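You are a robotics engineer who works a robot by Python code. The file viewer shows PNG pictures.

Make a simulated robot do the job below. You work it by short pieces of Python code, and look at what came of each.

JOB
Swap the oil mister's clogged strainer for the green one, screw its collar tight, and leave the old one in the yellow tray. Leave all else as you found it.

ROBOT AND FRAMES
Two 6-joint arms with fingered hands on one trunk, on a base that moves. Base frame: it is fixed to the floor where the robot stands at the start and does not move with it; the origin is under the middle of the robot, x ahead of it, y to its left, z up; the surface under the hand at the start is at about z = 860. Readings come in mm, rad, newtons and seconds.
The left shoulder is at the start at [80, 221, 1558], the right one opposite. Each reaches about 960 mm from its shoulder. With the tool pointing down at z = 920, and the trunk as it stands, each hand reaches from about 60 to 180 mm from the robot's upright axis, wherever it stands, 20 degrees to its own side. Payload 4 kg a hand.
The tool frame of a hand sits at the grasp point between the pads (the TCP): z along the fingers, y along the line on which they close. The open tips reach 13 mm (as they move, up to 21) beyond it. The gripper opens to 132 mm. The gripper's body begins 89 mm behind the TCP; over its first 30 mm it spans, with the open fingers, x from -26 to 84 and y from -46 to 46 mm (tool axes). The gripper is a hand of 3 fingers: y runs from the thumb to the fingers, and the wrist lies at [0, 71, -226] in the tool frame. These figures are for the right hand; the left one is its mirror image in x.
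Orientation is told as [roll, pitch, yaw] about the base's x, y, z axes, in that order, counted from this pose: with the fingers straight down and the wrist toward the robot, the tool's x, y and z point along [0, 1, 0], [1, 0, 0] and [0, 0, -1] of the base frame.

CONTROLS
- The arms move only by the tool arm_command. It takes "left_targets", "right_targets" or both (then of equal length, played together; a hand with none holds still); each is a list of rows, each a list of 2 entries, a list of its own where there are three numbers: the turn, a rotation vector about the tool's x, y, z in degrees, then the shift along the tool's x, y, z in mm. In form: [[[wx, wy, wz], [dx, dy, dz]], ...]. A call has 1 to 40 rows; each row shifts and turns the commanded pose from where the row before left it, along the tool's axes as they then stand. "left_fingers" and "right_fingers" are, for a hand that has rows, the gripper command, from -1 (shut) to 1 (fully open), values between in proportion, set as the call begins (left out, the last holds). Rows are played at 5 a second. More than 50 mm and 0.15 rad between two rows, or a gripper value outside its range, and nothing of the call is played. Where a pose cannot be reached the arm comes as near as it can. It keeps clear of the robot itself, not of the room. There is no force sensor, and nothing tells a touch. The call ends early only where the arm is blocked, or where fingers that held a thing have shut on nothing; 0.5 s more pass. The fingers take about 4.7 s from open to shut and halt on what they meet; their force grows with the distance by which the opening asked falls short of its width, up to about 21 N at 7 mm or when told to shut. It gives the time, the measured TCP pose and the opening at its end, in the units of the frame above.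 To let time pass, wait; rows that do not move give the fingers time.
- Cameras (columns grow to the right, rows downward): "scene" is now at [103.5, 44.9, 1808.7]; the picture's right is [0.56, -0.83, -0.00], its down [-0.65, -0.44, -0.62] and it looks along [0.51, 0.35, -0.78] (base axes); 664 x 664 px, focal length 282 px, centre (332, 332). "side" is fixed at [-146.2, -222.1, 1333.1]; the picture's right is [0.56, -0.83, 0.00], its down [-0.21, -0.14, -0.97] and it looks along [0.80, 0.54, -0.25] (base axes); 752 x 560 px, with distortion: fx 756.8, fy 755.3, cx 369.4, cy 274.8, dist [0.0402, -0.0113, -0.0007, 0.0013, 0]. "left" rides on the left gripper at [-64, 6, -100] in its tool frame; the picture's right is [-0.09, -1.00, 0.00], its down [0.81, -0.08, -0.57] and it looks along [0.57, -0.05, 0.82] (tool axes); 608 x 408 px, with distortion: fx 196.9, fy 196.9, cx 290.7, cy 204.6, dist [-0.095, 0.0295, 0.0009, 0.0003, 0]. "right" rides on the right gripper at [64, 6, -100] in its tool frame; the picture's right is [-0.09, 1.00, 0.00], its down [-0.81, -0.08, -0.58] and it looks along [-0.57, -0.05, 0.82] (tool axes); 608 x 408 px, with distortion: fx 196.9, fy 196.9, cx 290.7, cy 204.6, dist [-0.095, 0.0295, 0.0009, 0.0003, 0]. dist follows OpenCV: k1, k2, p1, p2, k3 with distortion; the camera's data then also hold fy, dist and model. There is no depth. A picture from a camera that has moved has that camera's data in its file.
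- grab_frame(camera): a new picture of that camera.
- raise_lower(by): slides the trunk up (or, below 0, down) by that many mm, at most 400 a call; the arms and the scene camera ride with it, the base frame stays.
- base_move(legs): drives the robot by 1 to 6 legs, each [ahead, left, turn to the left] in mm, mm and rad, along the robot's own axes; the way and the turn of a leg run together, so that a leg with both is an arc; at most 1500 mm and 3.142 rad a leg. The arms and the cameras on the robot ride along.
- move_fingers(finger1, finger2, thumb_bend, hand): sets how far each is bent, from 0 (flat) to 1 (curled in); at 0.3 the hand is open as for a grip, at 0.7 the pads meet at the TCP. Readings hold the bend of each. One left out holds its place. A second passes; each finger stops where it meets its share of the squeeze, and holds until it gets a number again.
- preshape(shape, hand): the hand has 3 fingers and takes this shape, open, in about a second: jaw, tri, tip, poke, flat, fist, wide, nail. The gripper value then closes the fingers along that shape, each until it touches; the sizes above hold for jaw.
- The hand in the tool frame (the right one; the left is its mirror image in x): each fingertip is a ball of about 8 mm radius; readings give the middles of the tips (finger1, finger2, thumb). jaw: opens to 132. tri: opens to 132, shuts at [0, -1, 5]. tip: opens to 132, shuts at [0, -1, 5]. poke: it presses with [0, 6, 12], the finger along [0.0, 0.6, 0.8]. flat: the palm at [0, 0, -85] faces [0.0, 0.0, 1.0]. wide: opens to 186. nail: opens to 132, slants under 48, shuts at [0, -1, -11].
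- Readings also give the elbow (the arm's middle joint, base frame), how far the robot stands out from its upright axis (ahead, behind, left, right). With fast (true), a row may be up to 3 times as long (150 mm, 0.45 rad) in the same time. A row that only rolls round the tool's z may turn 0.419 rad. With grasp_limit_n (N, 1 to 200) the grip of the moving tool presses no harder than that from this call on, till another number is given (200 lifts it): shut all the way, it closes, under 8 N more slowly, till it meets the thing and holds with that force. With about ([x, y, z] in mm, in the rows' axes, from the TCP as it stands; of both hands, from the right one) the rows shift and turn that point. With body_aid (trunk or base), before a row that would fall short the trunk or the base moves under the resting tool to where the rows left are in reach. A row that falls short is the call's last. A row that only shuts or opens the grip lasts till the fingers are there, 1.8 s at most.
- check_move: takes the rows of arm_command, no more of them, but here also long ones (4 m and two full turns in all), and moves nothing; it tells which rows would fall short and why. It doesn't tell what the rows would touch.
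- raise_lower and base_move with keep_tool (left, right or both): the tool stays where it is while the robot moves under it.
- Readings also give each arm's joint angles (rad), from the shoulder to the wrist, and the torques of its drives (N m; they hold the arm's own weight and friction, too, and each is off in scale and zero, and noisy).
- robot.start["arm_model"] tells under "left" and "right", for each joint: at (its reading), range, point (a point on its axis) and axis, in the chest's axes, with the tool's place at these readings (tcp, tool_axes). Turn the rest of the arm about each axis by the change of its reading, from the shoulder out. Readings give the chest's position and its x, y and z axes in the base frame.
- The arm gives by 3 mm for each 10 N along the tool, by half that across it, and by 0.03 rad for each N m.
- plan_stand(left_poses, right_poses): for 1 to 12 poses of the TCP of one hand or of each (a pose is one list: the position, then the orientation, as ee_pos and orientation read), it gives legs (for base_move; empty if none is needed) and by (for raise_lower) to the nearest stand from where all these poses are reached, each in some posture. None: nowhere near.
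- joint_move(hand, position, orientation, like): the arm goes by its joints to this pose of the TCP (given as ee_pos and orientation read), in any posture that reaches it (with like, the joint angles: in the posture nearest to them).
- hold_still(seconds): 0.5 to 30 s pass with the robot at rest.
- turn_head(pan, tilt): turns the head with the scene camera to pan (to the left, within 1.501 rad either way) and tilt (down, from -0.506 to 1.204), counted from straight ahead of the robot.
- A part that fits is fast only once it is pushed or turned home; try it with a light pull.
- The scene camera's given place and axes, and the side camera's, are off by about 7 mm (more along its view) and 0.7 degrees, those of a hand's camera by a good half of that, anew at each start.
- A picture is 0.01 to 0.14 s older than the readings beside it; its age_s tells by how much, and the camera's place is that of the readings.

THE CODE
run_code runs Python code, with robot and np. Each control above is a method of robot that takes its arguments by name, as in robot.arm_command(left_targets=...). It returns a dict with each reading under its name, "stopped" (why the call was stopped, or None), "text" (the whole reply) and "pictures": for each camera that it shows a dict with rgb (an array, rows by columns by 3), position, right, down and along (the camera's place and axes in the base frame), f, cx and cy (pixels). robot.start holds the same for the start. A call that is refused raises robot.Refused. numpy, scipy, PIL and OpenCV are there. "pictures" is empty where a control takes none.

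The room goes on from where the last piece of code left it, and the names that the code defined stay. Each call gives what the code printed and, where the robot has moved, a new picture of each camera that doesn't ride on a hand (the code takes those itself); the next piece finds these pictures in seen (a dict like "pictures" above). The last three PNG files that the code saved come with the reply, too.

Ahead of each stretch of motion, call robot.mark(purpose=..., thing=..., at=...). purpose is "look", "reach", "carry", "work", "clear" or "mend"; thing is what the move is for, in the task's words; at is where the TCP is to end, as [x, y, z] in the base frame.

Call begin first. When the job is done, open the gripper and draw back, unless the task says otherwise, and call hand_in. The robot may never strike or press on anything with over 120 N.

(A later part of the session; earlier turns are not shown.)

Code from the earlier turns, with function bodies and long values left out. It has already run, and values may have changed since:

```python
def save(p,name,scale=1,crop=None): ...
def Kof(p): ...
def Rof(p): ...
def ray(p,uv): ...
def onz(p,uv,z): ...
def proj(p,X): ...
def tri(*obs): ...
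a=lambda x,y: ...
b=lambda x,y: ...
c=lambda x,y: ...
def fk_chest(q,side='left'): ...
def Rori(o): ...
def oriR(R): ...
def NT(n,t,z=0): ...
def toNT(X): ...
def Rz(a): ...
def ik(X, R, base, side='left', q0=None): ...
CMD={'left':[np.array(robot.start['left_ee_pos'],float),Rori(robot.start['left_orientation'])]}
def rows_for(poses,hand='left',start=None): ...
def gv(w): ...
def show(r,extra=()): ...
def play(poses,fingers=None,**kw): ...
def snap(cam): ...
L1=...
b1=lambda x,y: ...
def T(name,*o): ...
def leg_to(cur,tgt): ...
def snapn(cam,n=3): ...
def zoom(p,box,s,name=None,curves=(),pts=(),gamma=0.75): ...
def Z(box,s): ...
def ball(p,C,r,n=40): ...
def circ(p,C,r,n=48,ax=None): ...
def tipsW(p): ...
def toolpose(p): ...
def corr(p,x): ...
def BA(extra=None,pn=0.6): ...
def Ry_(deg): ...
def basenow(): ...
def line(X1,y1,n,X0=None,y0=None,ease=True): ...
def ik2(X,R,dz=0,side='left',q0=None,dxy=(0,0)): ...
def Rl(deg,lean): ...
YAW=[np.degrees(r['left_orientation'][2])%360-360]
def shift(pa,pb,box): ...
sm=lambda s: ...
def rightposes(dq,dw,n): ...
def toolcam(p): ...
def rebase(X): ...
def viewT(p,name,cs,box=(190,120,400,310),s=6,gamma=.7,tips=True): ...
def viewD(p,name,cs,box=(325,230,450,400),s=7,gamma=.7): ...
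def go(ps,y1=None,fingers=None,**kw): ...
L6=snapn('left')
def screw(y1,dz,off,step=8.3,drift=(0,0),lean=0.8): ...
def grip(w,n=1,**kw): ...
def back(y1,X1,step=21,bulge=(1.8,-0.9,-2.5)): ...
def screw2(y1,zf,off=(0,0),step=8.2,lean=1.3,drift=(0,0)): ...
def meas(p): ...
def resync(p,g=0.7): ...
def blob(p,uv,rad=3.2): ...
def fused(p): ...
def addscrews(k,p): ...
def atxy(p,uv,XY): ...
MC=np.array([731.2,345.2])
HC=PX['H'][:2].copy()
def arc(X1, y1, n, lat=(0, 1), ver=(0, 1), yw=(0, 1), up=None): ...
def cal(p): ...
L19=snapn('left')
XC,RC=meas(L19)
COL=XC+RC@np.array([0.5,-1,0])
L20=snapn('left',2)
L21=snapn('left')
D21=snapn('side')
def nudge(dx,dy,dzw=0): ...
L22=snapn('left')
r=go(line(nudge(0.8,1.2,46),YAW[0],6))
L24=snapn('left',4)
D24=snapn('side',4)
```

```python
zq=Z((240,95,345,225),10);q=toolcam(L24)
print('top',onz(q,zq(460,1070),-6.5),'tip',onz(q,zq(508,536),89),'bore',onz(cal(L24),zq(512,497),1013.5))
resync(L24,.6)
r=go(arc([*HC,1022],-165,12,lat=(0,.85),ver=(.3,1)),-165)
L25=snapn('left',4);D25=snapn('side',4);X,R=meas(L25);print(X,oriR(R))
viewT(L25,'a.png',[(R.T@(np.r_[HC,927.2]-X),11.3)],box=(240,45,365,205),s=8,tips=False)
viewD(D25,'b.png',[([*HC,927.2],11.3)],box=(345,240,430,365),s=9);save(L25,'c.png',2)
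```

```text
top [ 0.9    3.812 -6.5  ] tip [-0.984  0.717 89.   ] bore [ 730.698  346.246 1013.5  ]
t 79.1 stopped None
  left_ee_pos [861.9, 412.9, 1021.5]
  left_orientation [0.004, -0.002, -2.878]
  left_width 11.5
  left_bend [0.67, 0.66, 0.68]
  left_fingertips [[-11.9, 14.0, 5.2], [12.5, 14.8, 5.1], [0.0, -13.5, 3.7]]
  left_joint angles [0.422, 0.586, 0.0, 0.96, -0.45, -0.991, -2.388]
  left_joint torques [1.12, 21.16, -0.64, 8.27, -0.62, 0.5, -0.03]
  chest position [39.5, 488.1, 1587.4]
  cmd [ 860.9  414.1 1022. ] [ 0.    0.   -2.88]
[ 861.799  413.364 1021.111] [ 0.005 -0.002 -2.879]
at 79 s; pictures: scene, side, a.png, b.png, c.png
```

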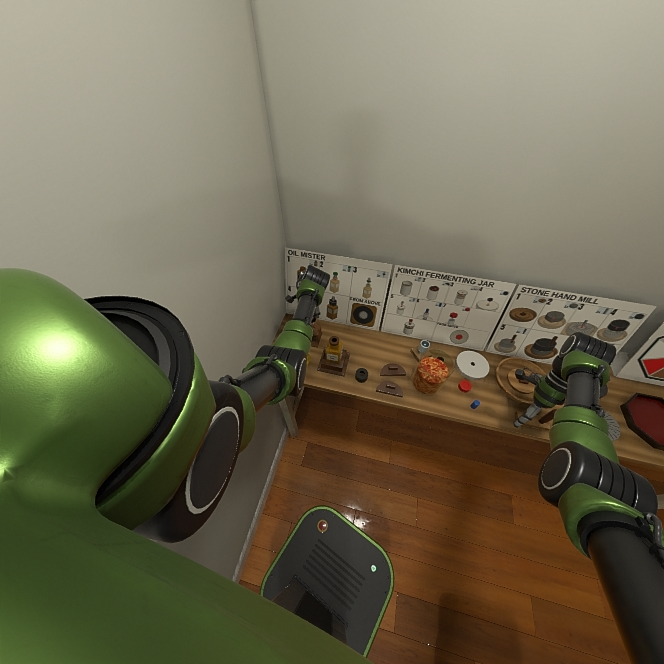

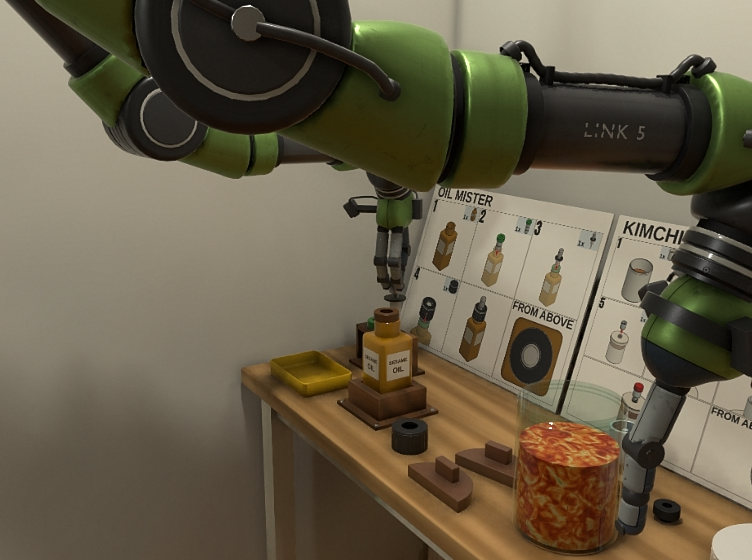

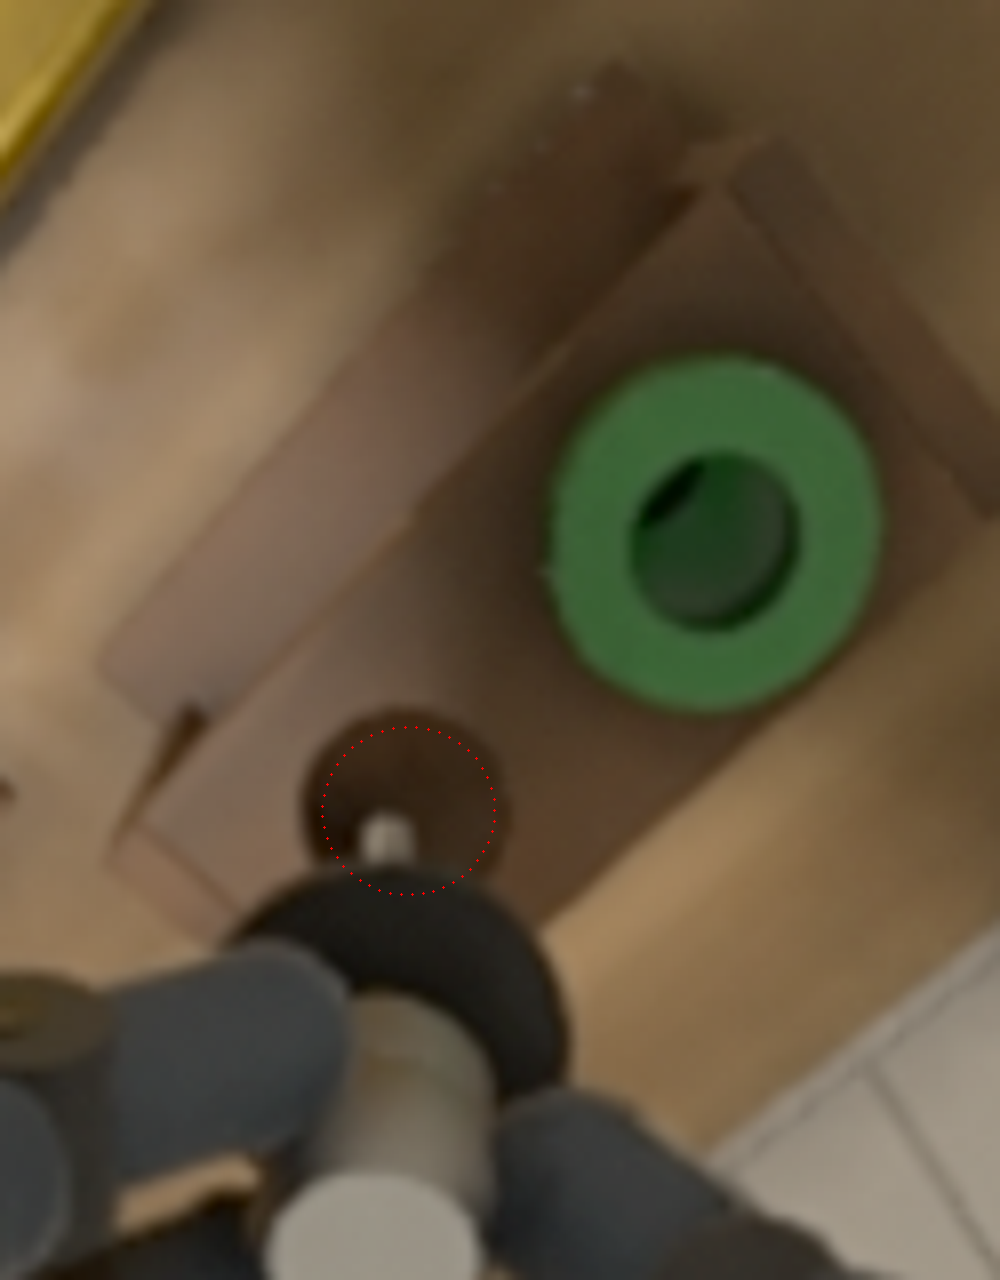

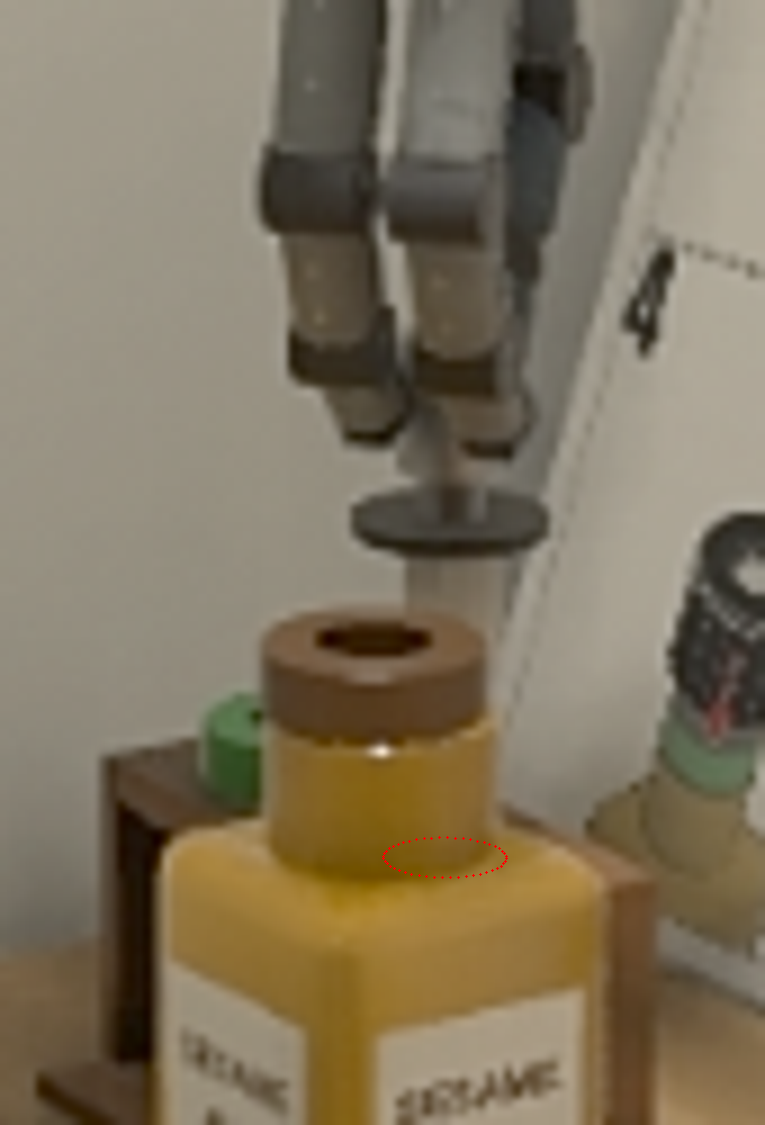

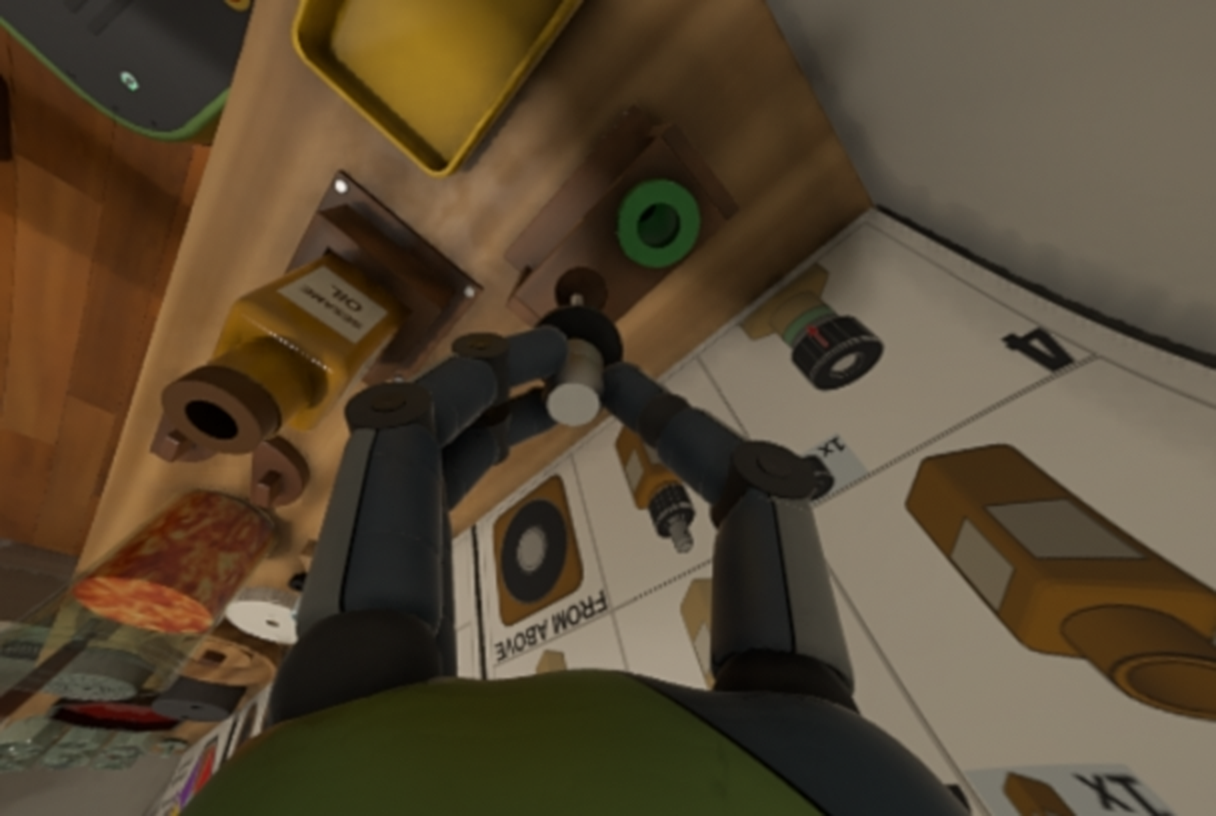

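```python
zq=Z((240,45,365,205),8);q=toolcam(L25)
tip=onz(q,zq(386,838),89);hole=onz(q,zq(406,806),X[2]-927.2);print(tip,hole,'green',onz(cal(L25),zq(715,541),939.4),'hole',onz(cal(L25),zq(406,806),927.2))
resync(L25,.6)
r=go(arc(nudge(-0.8,-2.8,-62.3),YAW[0],9,lat=(0,.3)))
L26=snapn('left');print(meas(L26)[0],oriR(meas(L26)[1]))
viewT(L26,'a.png',[([0.9,3.8,-6.5],8),([0,3.5,28.3],18)],box=(230,90,380,240),s=7,tips=False)
```

```text
[ 0.473  3.231 89.   ] [-2.369  0.884 93.911] green [880.886 460.12  939.4  ] hole [860.243 414.953 927.2  ]
t 82.1 stopped None
  left_ee_pos [863.6, 415.1, 958.6]
  left_orientation [-0.005, 0.001, -2.878]
  left_width 11.4
  left_bend [0.67, 0.67, 0.68]
  left_fingertips [[-11.9, 14.0, 5.2], [12.5, 14.8, 5.1], [0.0, -13.5, 3.7]]
  left_joint angles [0.422, 0.667, 0.0, 0.63, -0.559, -0.775, -2.234]
  left_joint torques [1.41, 21.84, -0.81, 7.6, -0.44, 0.17, -0.15]
  chest position [39.7, 488.1, 1587.4]
  cmd [864.3 414.9 958.8] [ 0.     0.    -2.879]
[862.594 415.52  958.683] [-0.004  0.001 -2.879]
at 82 s; pictures: scene, side, a.png
```

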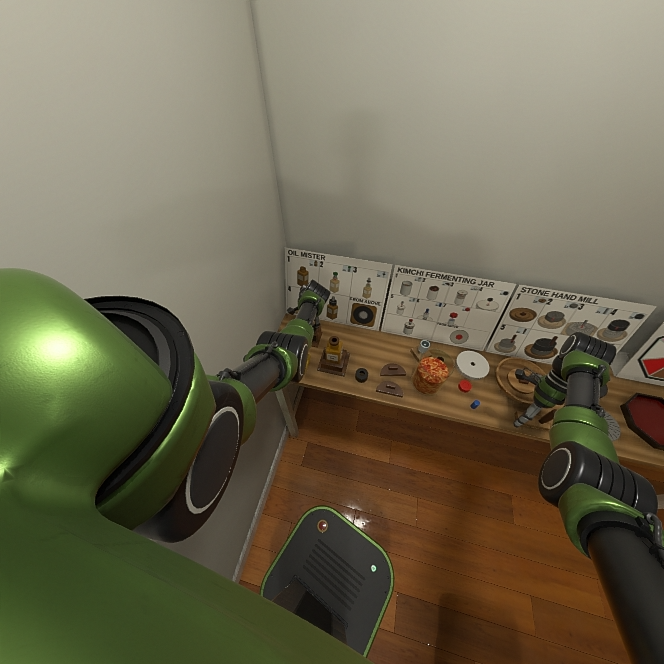

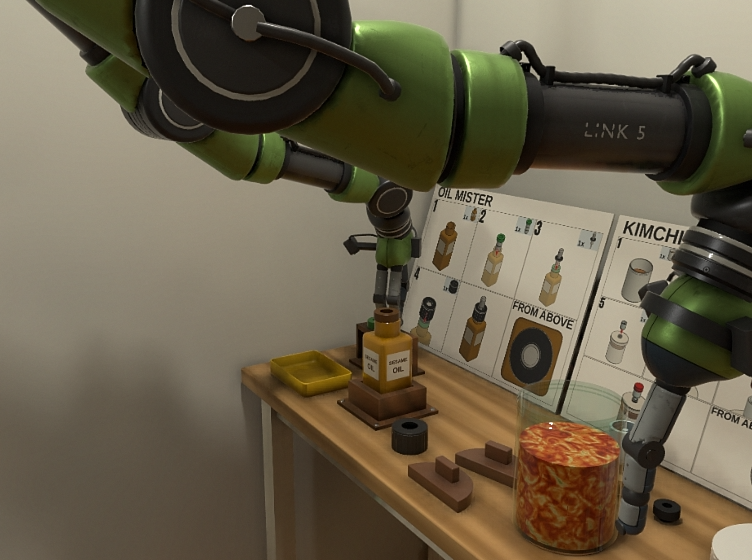

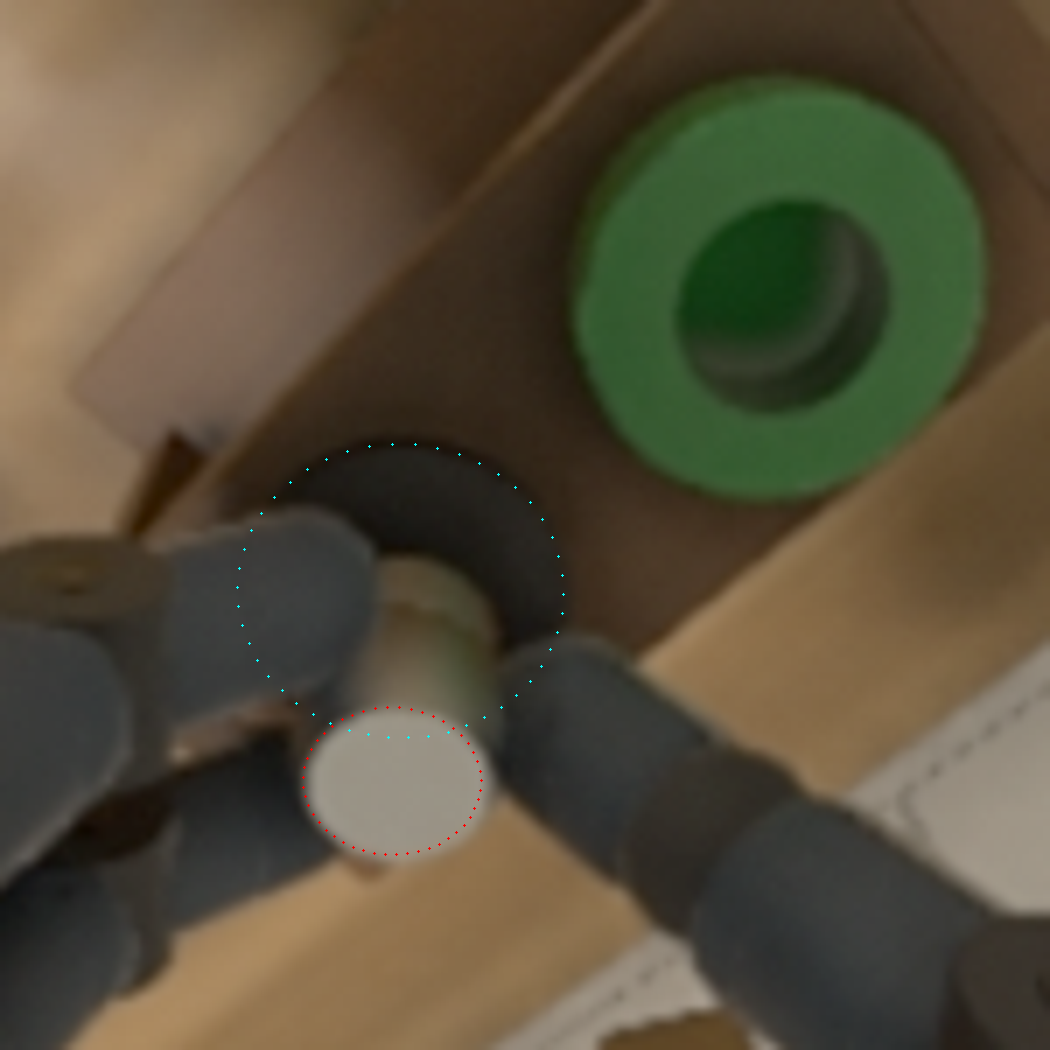

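```python
robot.mark(purpose='clear',thing="oil mister's pump",at=[*HC,1000])
grip(36)
L27=snapn('left');resync(L27,.6);print(meas(L27)[0])
viewT(L27,'c.png',[([0.9,3.8,-6.5],8),([0,3.5,28.3],18)],box=(230,90,380,240),s=7,tips=False)
MC=np.array([730.8,345.9])
robot.mark(purpose='reach',thing="clogged strainer",at=[*MC,1012.5])
r=go(arc([*MC,1038],-165,12,lat=(.36,1),ver=(0,.62)),-165,fingers=gv(52))
L28=snapn('left',2);resync(L28,.6)
r=go(line([*MC,1012.6],-165,4),-165)
L29=snapn('left');D29=snapn('side');print(meas(L29)[0],oriR(meas(L29)[1]))
viewT(L29,'a.png',[([0,0,-1],18),([0,0,-1],9),([0,0,11],18)],box=(220,120,370,250),s=8)
viewD(D29,'b.png',[([*MC,1013.5],18)],box=(345,255,430,365),s=9)
```

```text
t 83.4 stopped None
  left_ee_pos [863.5, 415.1, 958.7]
  left_orientation [-0.005, 0.001, -2.878]
  left_width 35.5
  left_bend [0.59, 0.59, 0.59]
  left_fingertips [[-11.7, 26.4, 4.9], [11.8, 26.6, 4.5], [0.1, -27.0, 4.1]]
  left_joint angles [0.422, 0.667, 0.0, 0.632, -0.557, -0.777, -2.234]
  left_joint torques [1.96, 22.17, -1.06, 7.72, -0.58, 0.31, -0.06]
  chest position [39.5, 488.1, 1587.4]
[862.461 415.519 958.788]
t 87.0 stopped None
  left_ee_pos [730.5, 344.7, 1037.3]
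  left_orientation [-0.005, 0.001, -2.878]
  left_width 51.1
  left_bend [0.55, 0.54, 0.55]
  left_fingertips [[-11.7, 34.2, 4.7], [12.2, 33.9, 4.7], [-0.1, -35.2, 3.0]]
  left_joint angles [0.199, 0.309, 0.0, 1.443, -0.524, -1.279, -2.278]
  left_joint torques [1.85, 17.19, -0.91, 7.9, -0.66, 0.42, -0.03]
  chest position [38.1, 489.6, 1586.1]
  cmd [ 730.8  345.9 1038. ] [ 0.    0.   -2.88]
t 88.2 stopped None
  left_ee_pos [731.5, 346.2, 1014.1]
  left_orientation [0.002, -0.003, -2.878]
  left_width 51.1
  left_bend [0.55, 0.54, 0.55]
  left_fingertips [[-11.7, 34.2, 4.7], [12.2, 33.9, 4.7], [-0.1, -35.2, 3.0]]
  left_joint angles [0.202, 0.307, 0.0, 1.375, -0.525, -1.216, -2.244]
  left_joint torques [1.54, 17.01, -0.83, 7.99, -0.63, 0.3, -0.05]
  chest position [38.1, 489.6, 1586.1]
  cmd [ 730.8  345.9 1012.6] [ 0.    0.   -2.88]
[ 731.339  346.918 1013.712] [ 0.002 -0.004 -2.879]
at 88 s; pictures: scene, side, c.png, a.png, b.png
```

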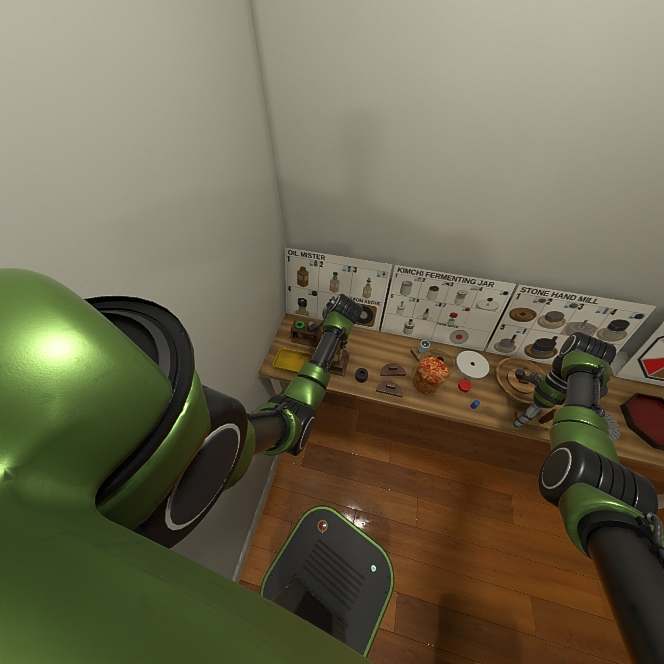

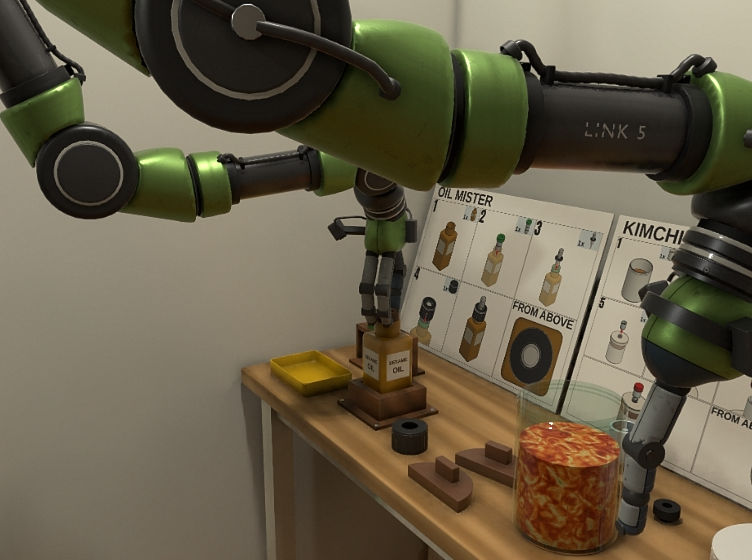

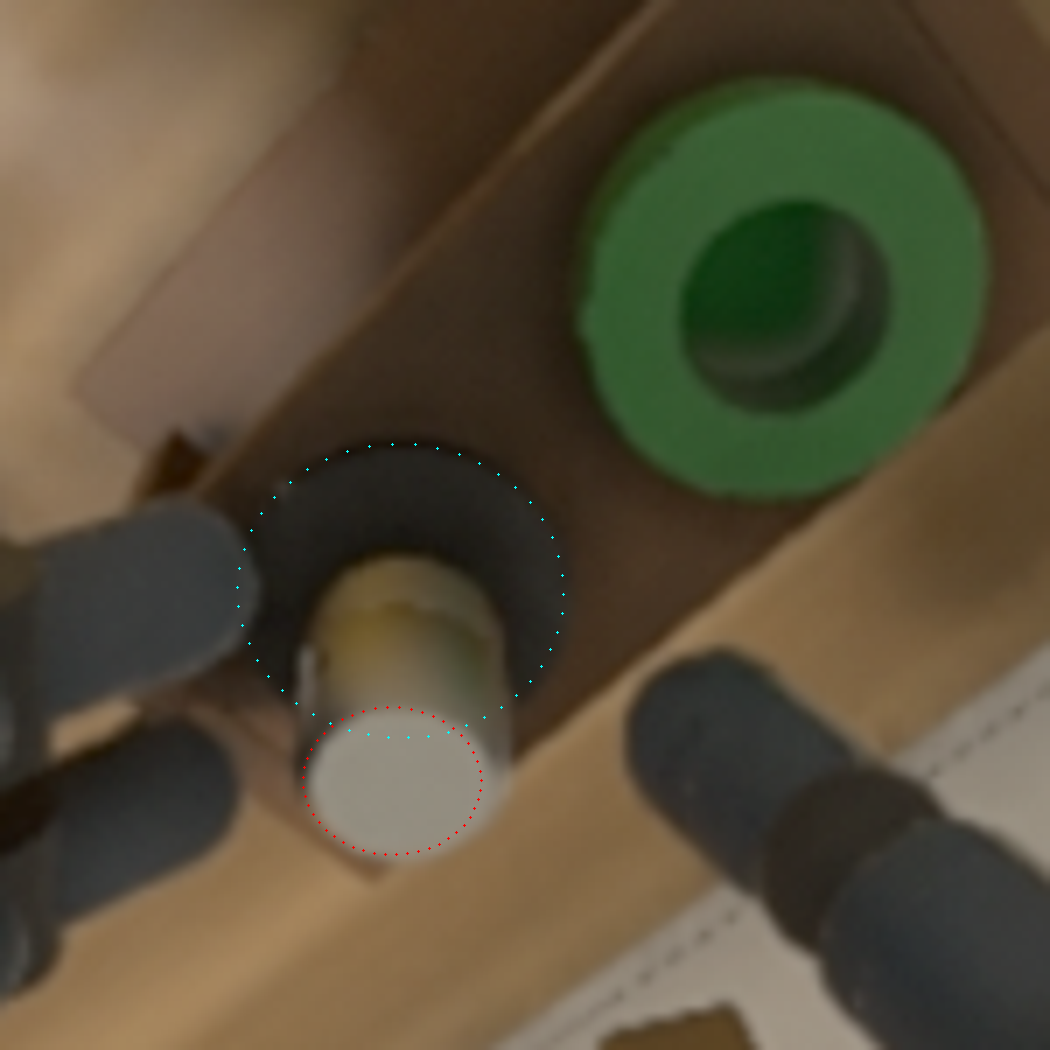

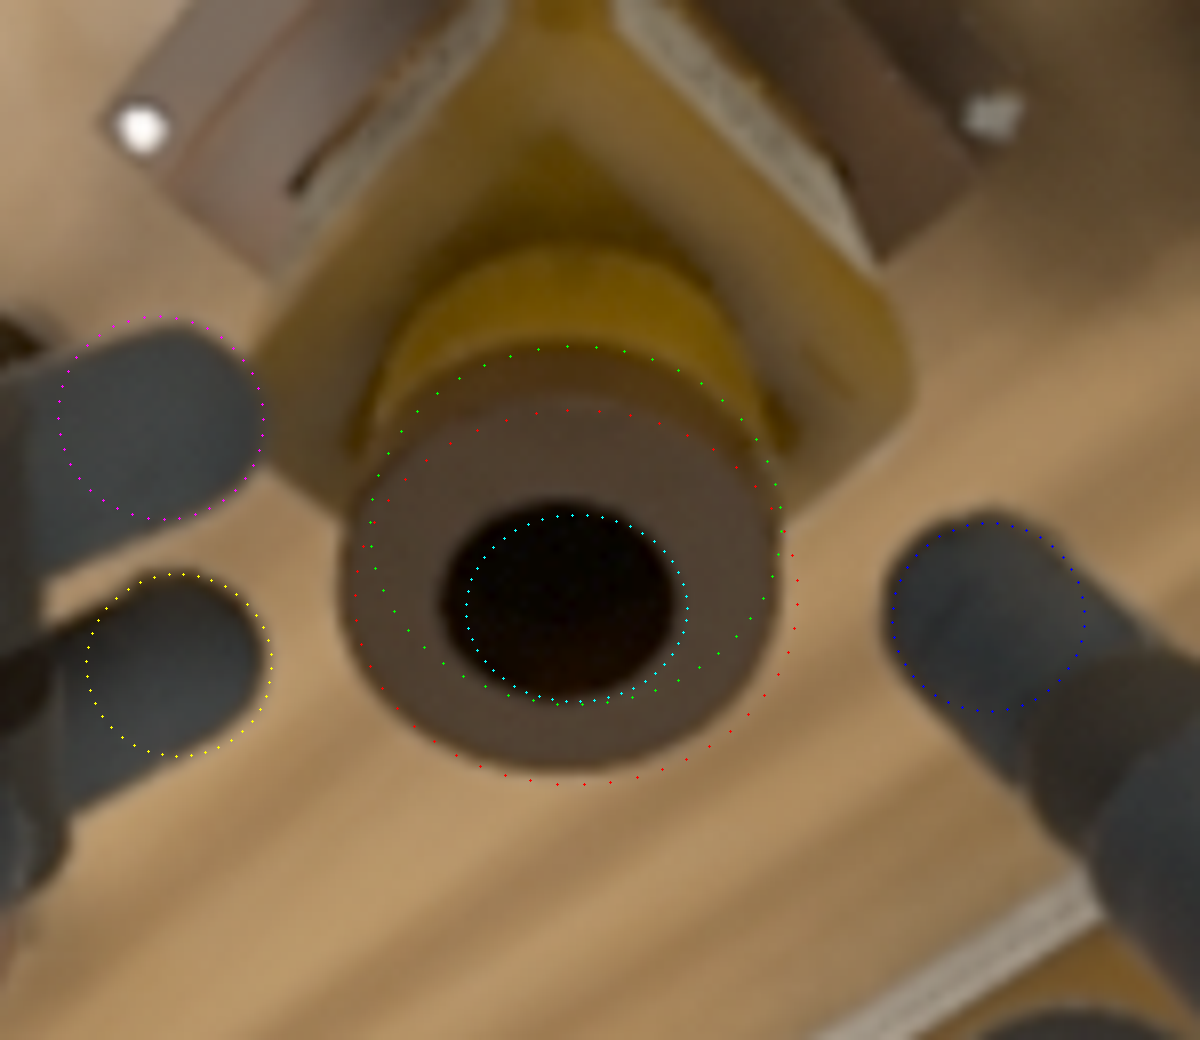

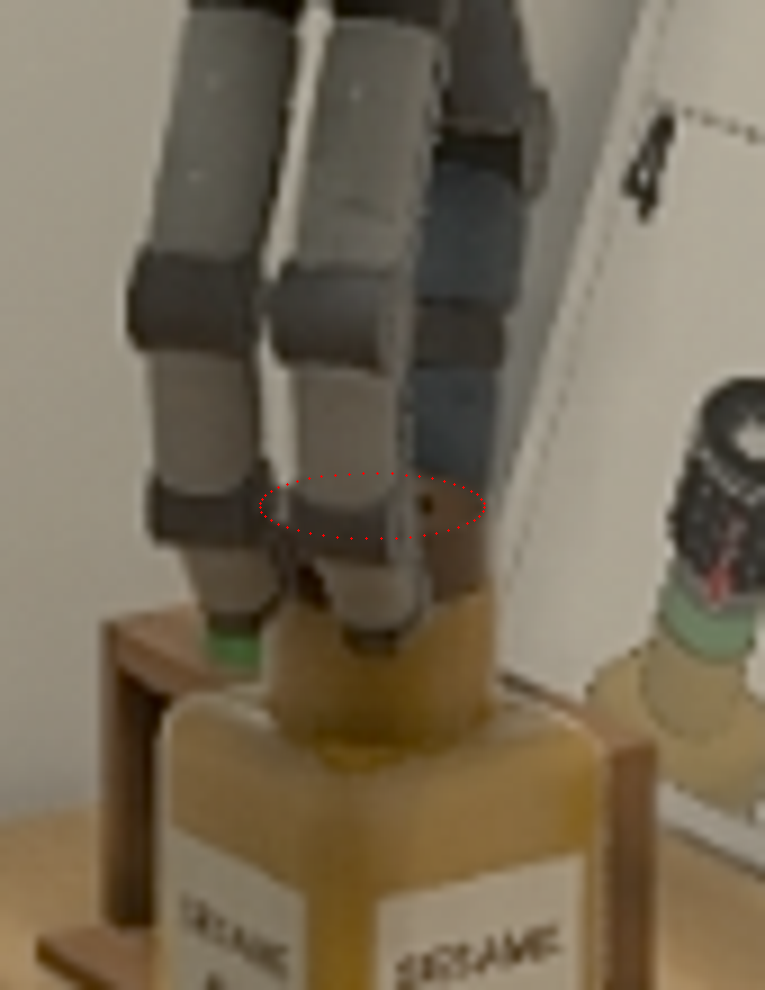

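```python
X27,R27=meas(L27);PUMP=X27+R27@np.array([0.5,3.0,0]);print('pump',PUMP)
resync(L29,.5)
robot.mark(purpose='work',thing="clogged strainer",at=[*MC,1085])
r=play([(nudge(-0.4,0.2,-1.4),Ry_(YAW[0]))]*7,-1,grasp_limit_n=14)
L30=snapn('left');print(meas(L30)[0],oriR(meas(L30)[1]))
viewT(L30,'c.png',[([0,1,-1],18),([0,1,-1],9.4),([0,1,11],18)],box=(220,120,370,250),s=7)
if 24<r['left_width']<38:
    r=go(line(nudge(0,0,22),YAW[0],5))
    L31=snapn('left');D31=snapn('side');print(meas(L31)[0],oriR(meas(L31)[1]),shift(D29,D31,(366,350,410,385)))
    viewT(L31,'a.png',[([0,1,-1],18),([0,1,-1],9.4),([0,1,11],18)],box=(220,120,370,250),s=7)
    viewD(D31,'b.png',[([*MC,1001.7],18)],box=(345,255,430,365),s=9)
```

```text
pump [859.694 414.257 958.783]
t 89.7 stopped None
  left_ee_pos [731.6, 346.5, 1011.9]
  left_orientation [0.002, -0.003, -2.878]
  left_width 31.6
  left_bend [0.61, 0.6, 0.61]
  left_fingertips [[-11.8, 22.5, 5.2], [12.5, 24.3, 4.9], [-0.2, -22.2, 2.9]]
  left_joint angles [0.204, 0.304, 0.0, 1.374, -0.527, -1.211, -2.241]
  left_joint torques [1.65, 16.06, -1.47, 8.13, -0.48, 0.17, -0.09]
  chest position [38.4, 489.7, 1586.1]
  cmd [ 731.   347.3 1012.3] [ 0.     0.    -2.879]
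[ 731.732  346.903 1011.942] [ 0.003 -0.003 -2.879]
t 91.2 stopped None
  left_ee_pos [732.0, 347.0, 1033.8]
  left_orientation [0.002, -0.003, -2.878]
  left_width 29.6
  left_bend [0.61, 0.6, 0.62]
  left_fingertips [[-11.8, 22.5, 5.2], [12.5, 24.3, 4.9], [0.4, -22.9, 3.9]]
  left_joint angles [0.204, 0.307, 0.0, 1.436, -0.515, -1.267, -2.276]
  left_joint torques [2.29, 15.8, -1.25, 8.98, -0.48, 0.23, -0.12]
  chest position [38.1, 489.6, 1586.1]
  cmd [ 731.   347.3 1034.3] [ 0.     0.    -2.879]
[ 731.722  347.335 1033.462] [ 0.003 -0.003 -2.879] (array([-0.125, -0.114]), 0.9878572852319206)
at 91 s; pictures: scene, side, c.png, a.png, b.png
```

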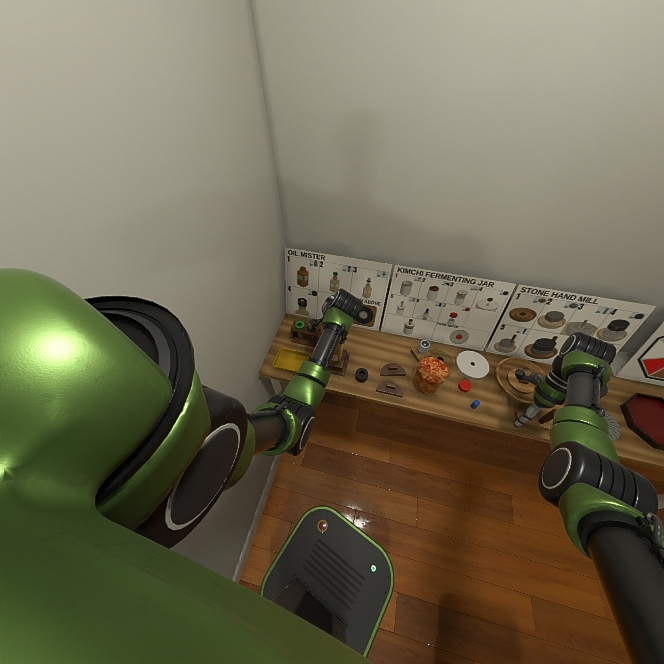

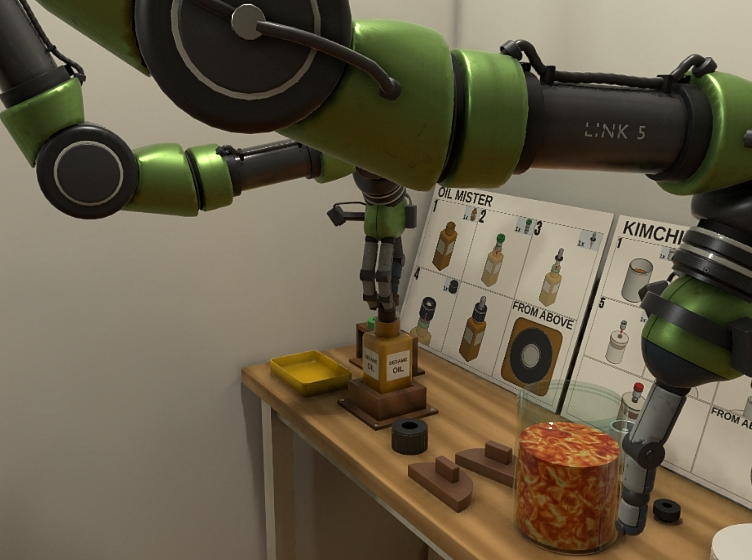

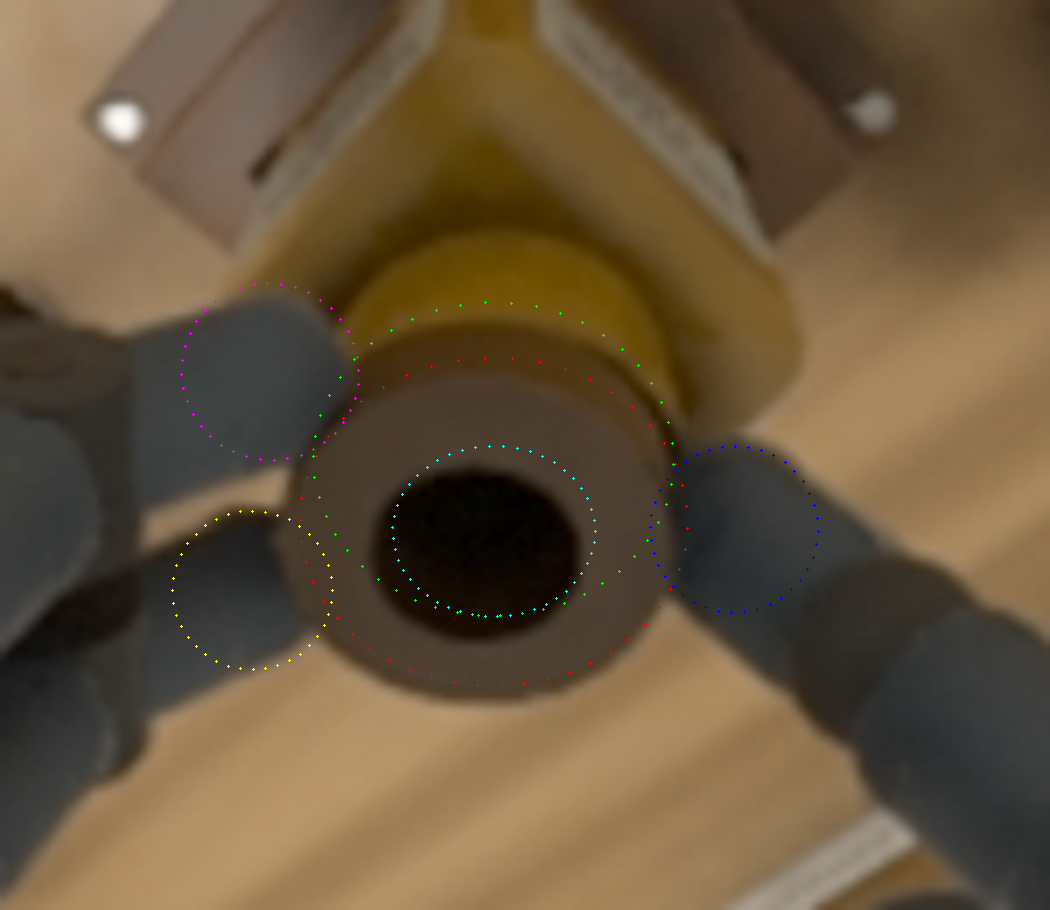

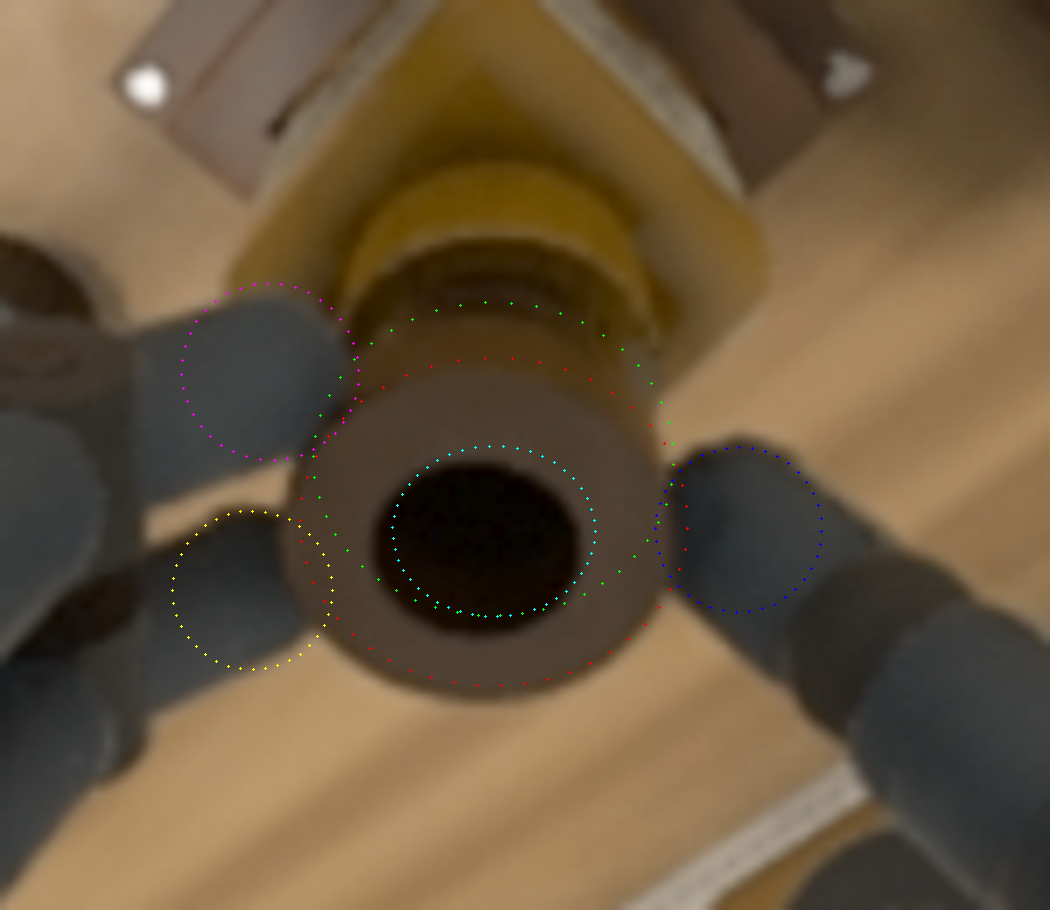

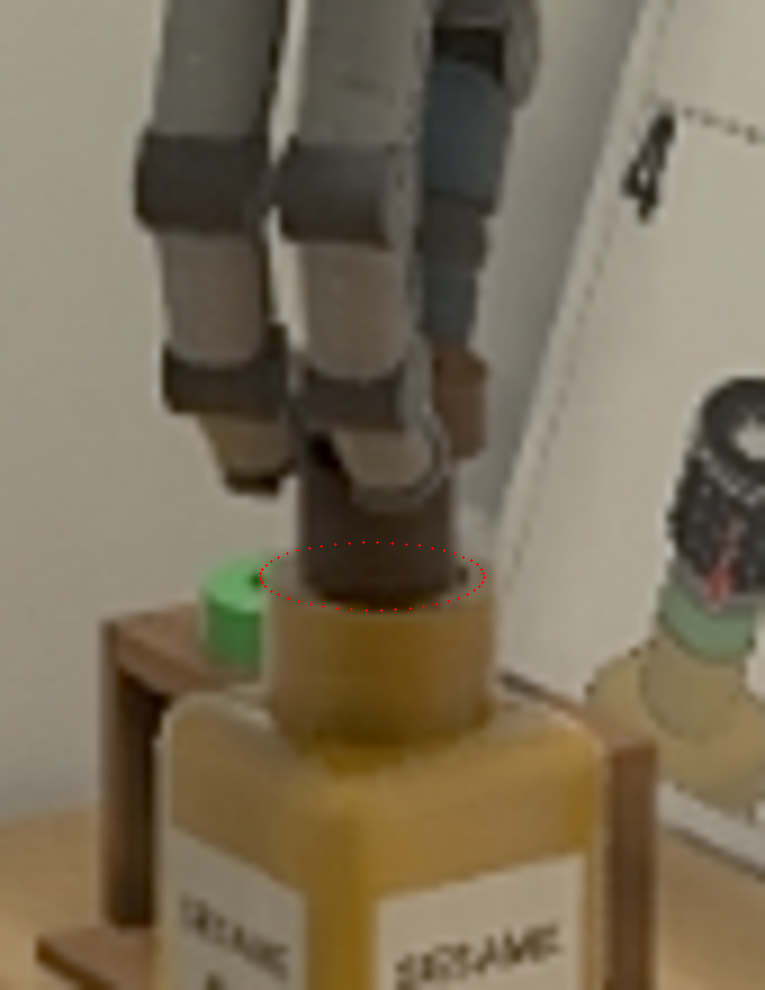

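```python
robot.mark(purpose='carry',thing="clogged strainer",at=NT(486,772,925).tolist())
r=go(line(nudge(0,0,44),YAW[0],6))
L32=snapn('left',4);D32=snapn('side',4);print(meas(L32)[0],oriR(meas(L32)[1]),shift(D29,D32,(366,350,410,385)))
viewT(L32,'a.png',[],box=(240,95,345,225),s=9,tips=False)
viewD(D32,'b.png',[],box=(355,245,420,345),s=12)
```

```text
t 92.9 stopped None
  left_ee_pos [731.2, 346.2, 1077.4]
  left_orientation [0.002, -0.003, -2.878]
  left_width 29.6
  left_bend [0.61, 0.6, 0.62]
  left_fingertips [[-11.8, 22.5, 5.2], [12.5, 24.3, 4.9], [0.4, -22.9, 3.9]]
  left_joint angles [0.202, 0.321, 0.0, 1.543, -0.501, -1.374, -2.335]
  left_joint torques [1.73, 17.07, -1.1, 8.5, -0.5, 0.22, -0.11]
  chest position [38.2, 489.6, 1586.1]
  cmd [ 731.   347.3 1078.3] [ 0.     0.    -2.879]
[ 731.858  346.59  1078.256] [ 0.003 -0.003 -2.878] (array([-0.071, -0.169]), 0.977936175465681)
at 93 s; pictures: scene, side, a.png, b.png
```

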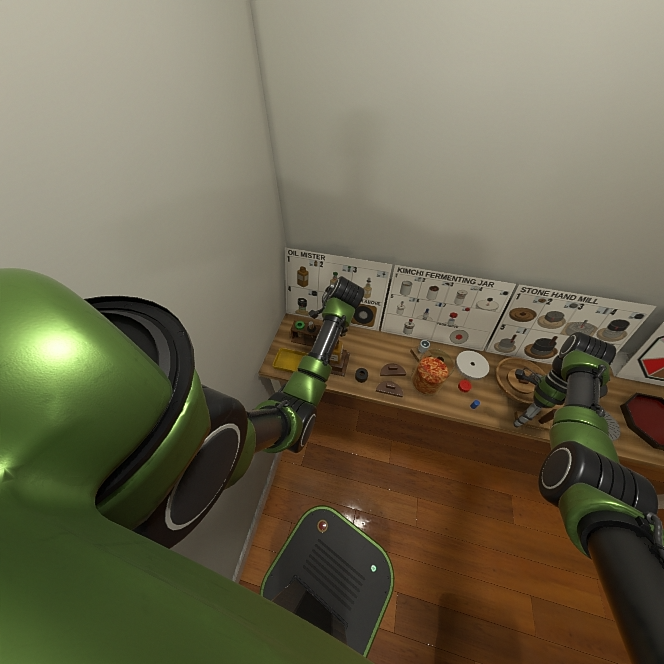

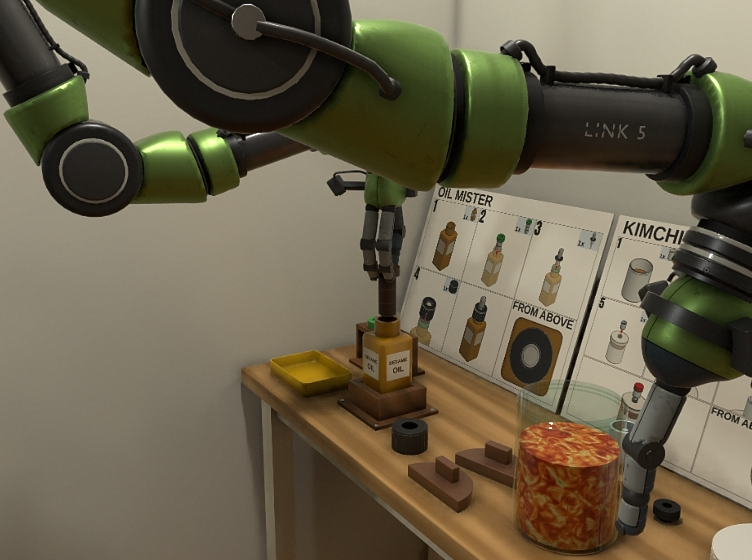

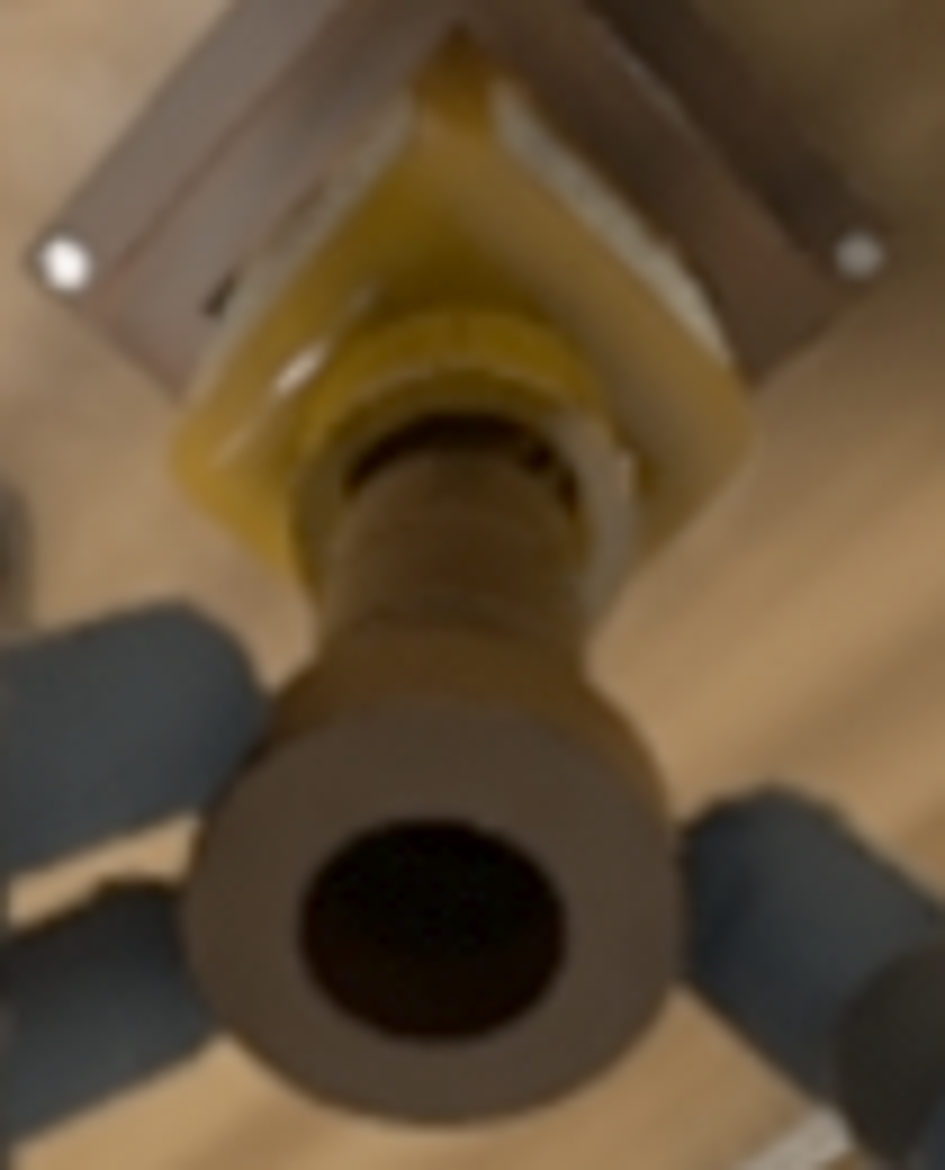

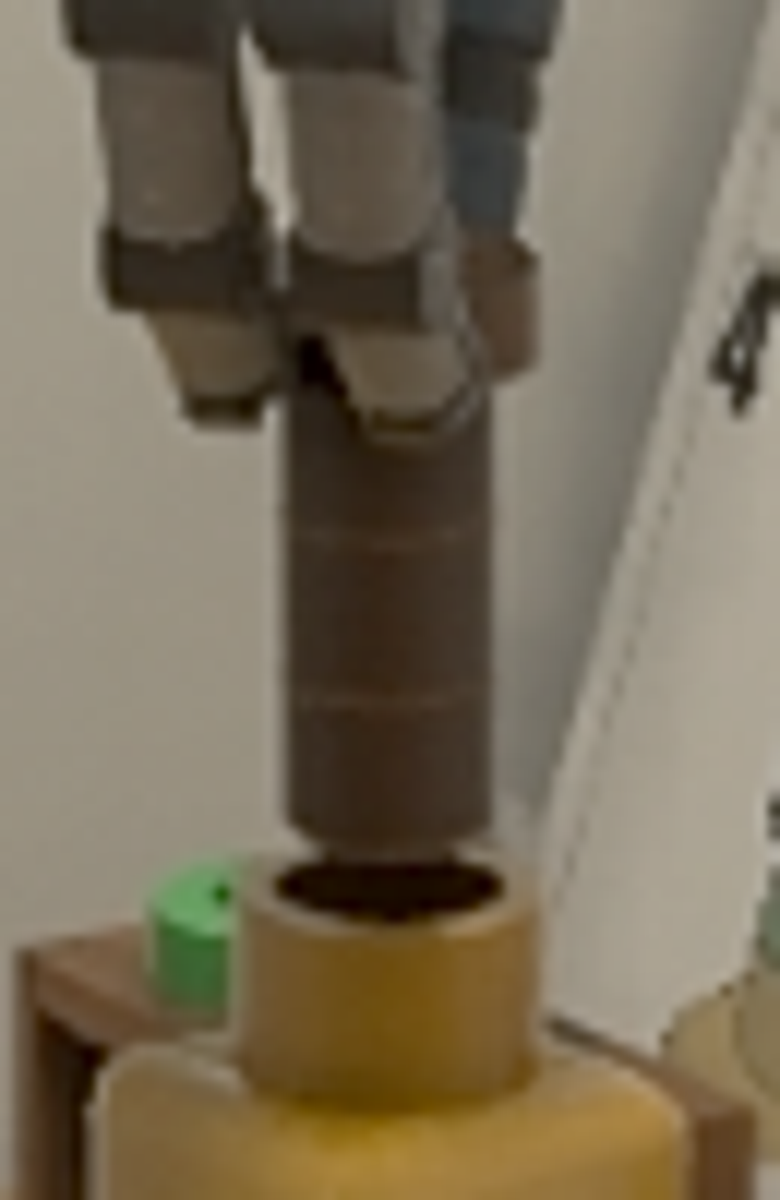

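```python
zq=Z((240,95,345,225),9)
NECK=onz(cal(L32),zq(463,532),1001.7);print('neck',NECK)
tc=[T('tray',(cal(L6),c(*u)),(cal(L1),c(*v))) for u,v in [((808,213),(756,230)),((958,303),(924,174)),((858,408),(920,277)),((720,340),(776,329))]]
TRAY=np.mean(tc,0);print(TRAY,toNT(TRAY))
resync(L32,.5)
r=go(arc([TRAY[0]+1,TRAY[1],948],-165,14,lat=(0.05,.75),up=(1084,(0,.15),(.32,1))),-165)
L33=snapn('left',4);D33=snapn('side',4);print(meas(L33)[0],oriR(meas(L33)[1]))
save(L33,'a.png',2);viewT(L33,'c.png',[([0.9,2.6,-1.7],18),([0.9,0.5,68],12.3)],box=(240,95,345,225),s=9,tips=False)
viewD(D33,'b.png',[([*TRAY[:2],863],9)],box=(265,300,360,400),s=11)
```

```text
neck [ 731.753  346.081 1001.7  ]
tray [689.3 474.6 871.5] [440.9 711.4 871.5] [2.6, 2.6]
tray [740.  585.4 886.4] [442.8 833.2 886.4] [2.0, 2.0]
tray [823.6 553.5 882.5] [532.2 837.5 882.5] [1.2, 1.2]
tray [765.5 432.9 888.8] [527.4 703.7 888.8] [0.7, 0.7]
[754.6 511.6 882.3] [485.819 771.451 882.3  ]
t 96.1 stopped None
  left_ee_pos [755.1, 513.2, 949.1]
  left_orientation [-0.002, 0.002, -2.878]
  left_width 29.6
  left_bend [0.61, 0.6, 0.62]
  left_fingertips [[-11.8, 22.5, 5.2], [12.5, 24.3, 4.9], [0.4, -22.9, 3.9]]
  left_joint angles [0.546, 0.194, 0.0, 1.34, -0.384, -0.929, -2.522]
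  left_joint torques [1.6, 14.59, -1.04, 7.89, -0.55, 0.45, 0.01]
  chest position [37.1, 489.7, 1587.3]
  cmd [755.6 511.6 948. ] [ 0.    0.   -2.88]
[754.668 513.652 948.994] [-0.001  0.002 -2.879]
at 96 s; pictures: scene, side, a.png, c.png, b.png
```

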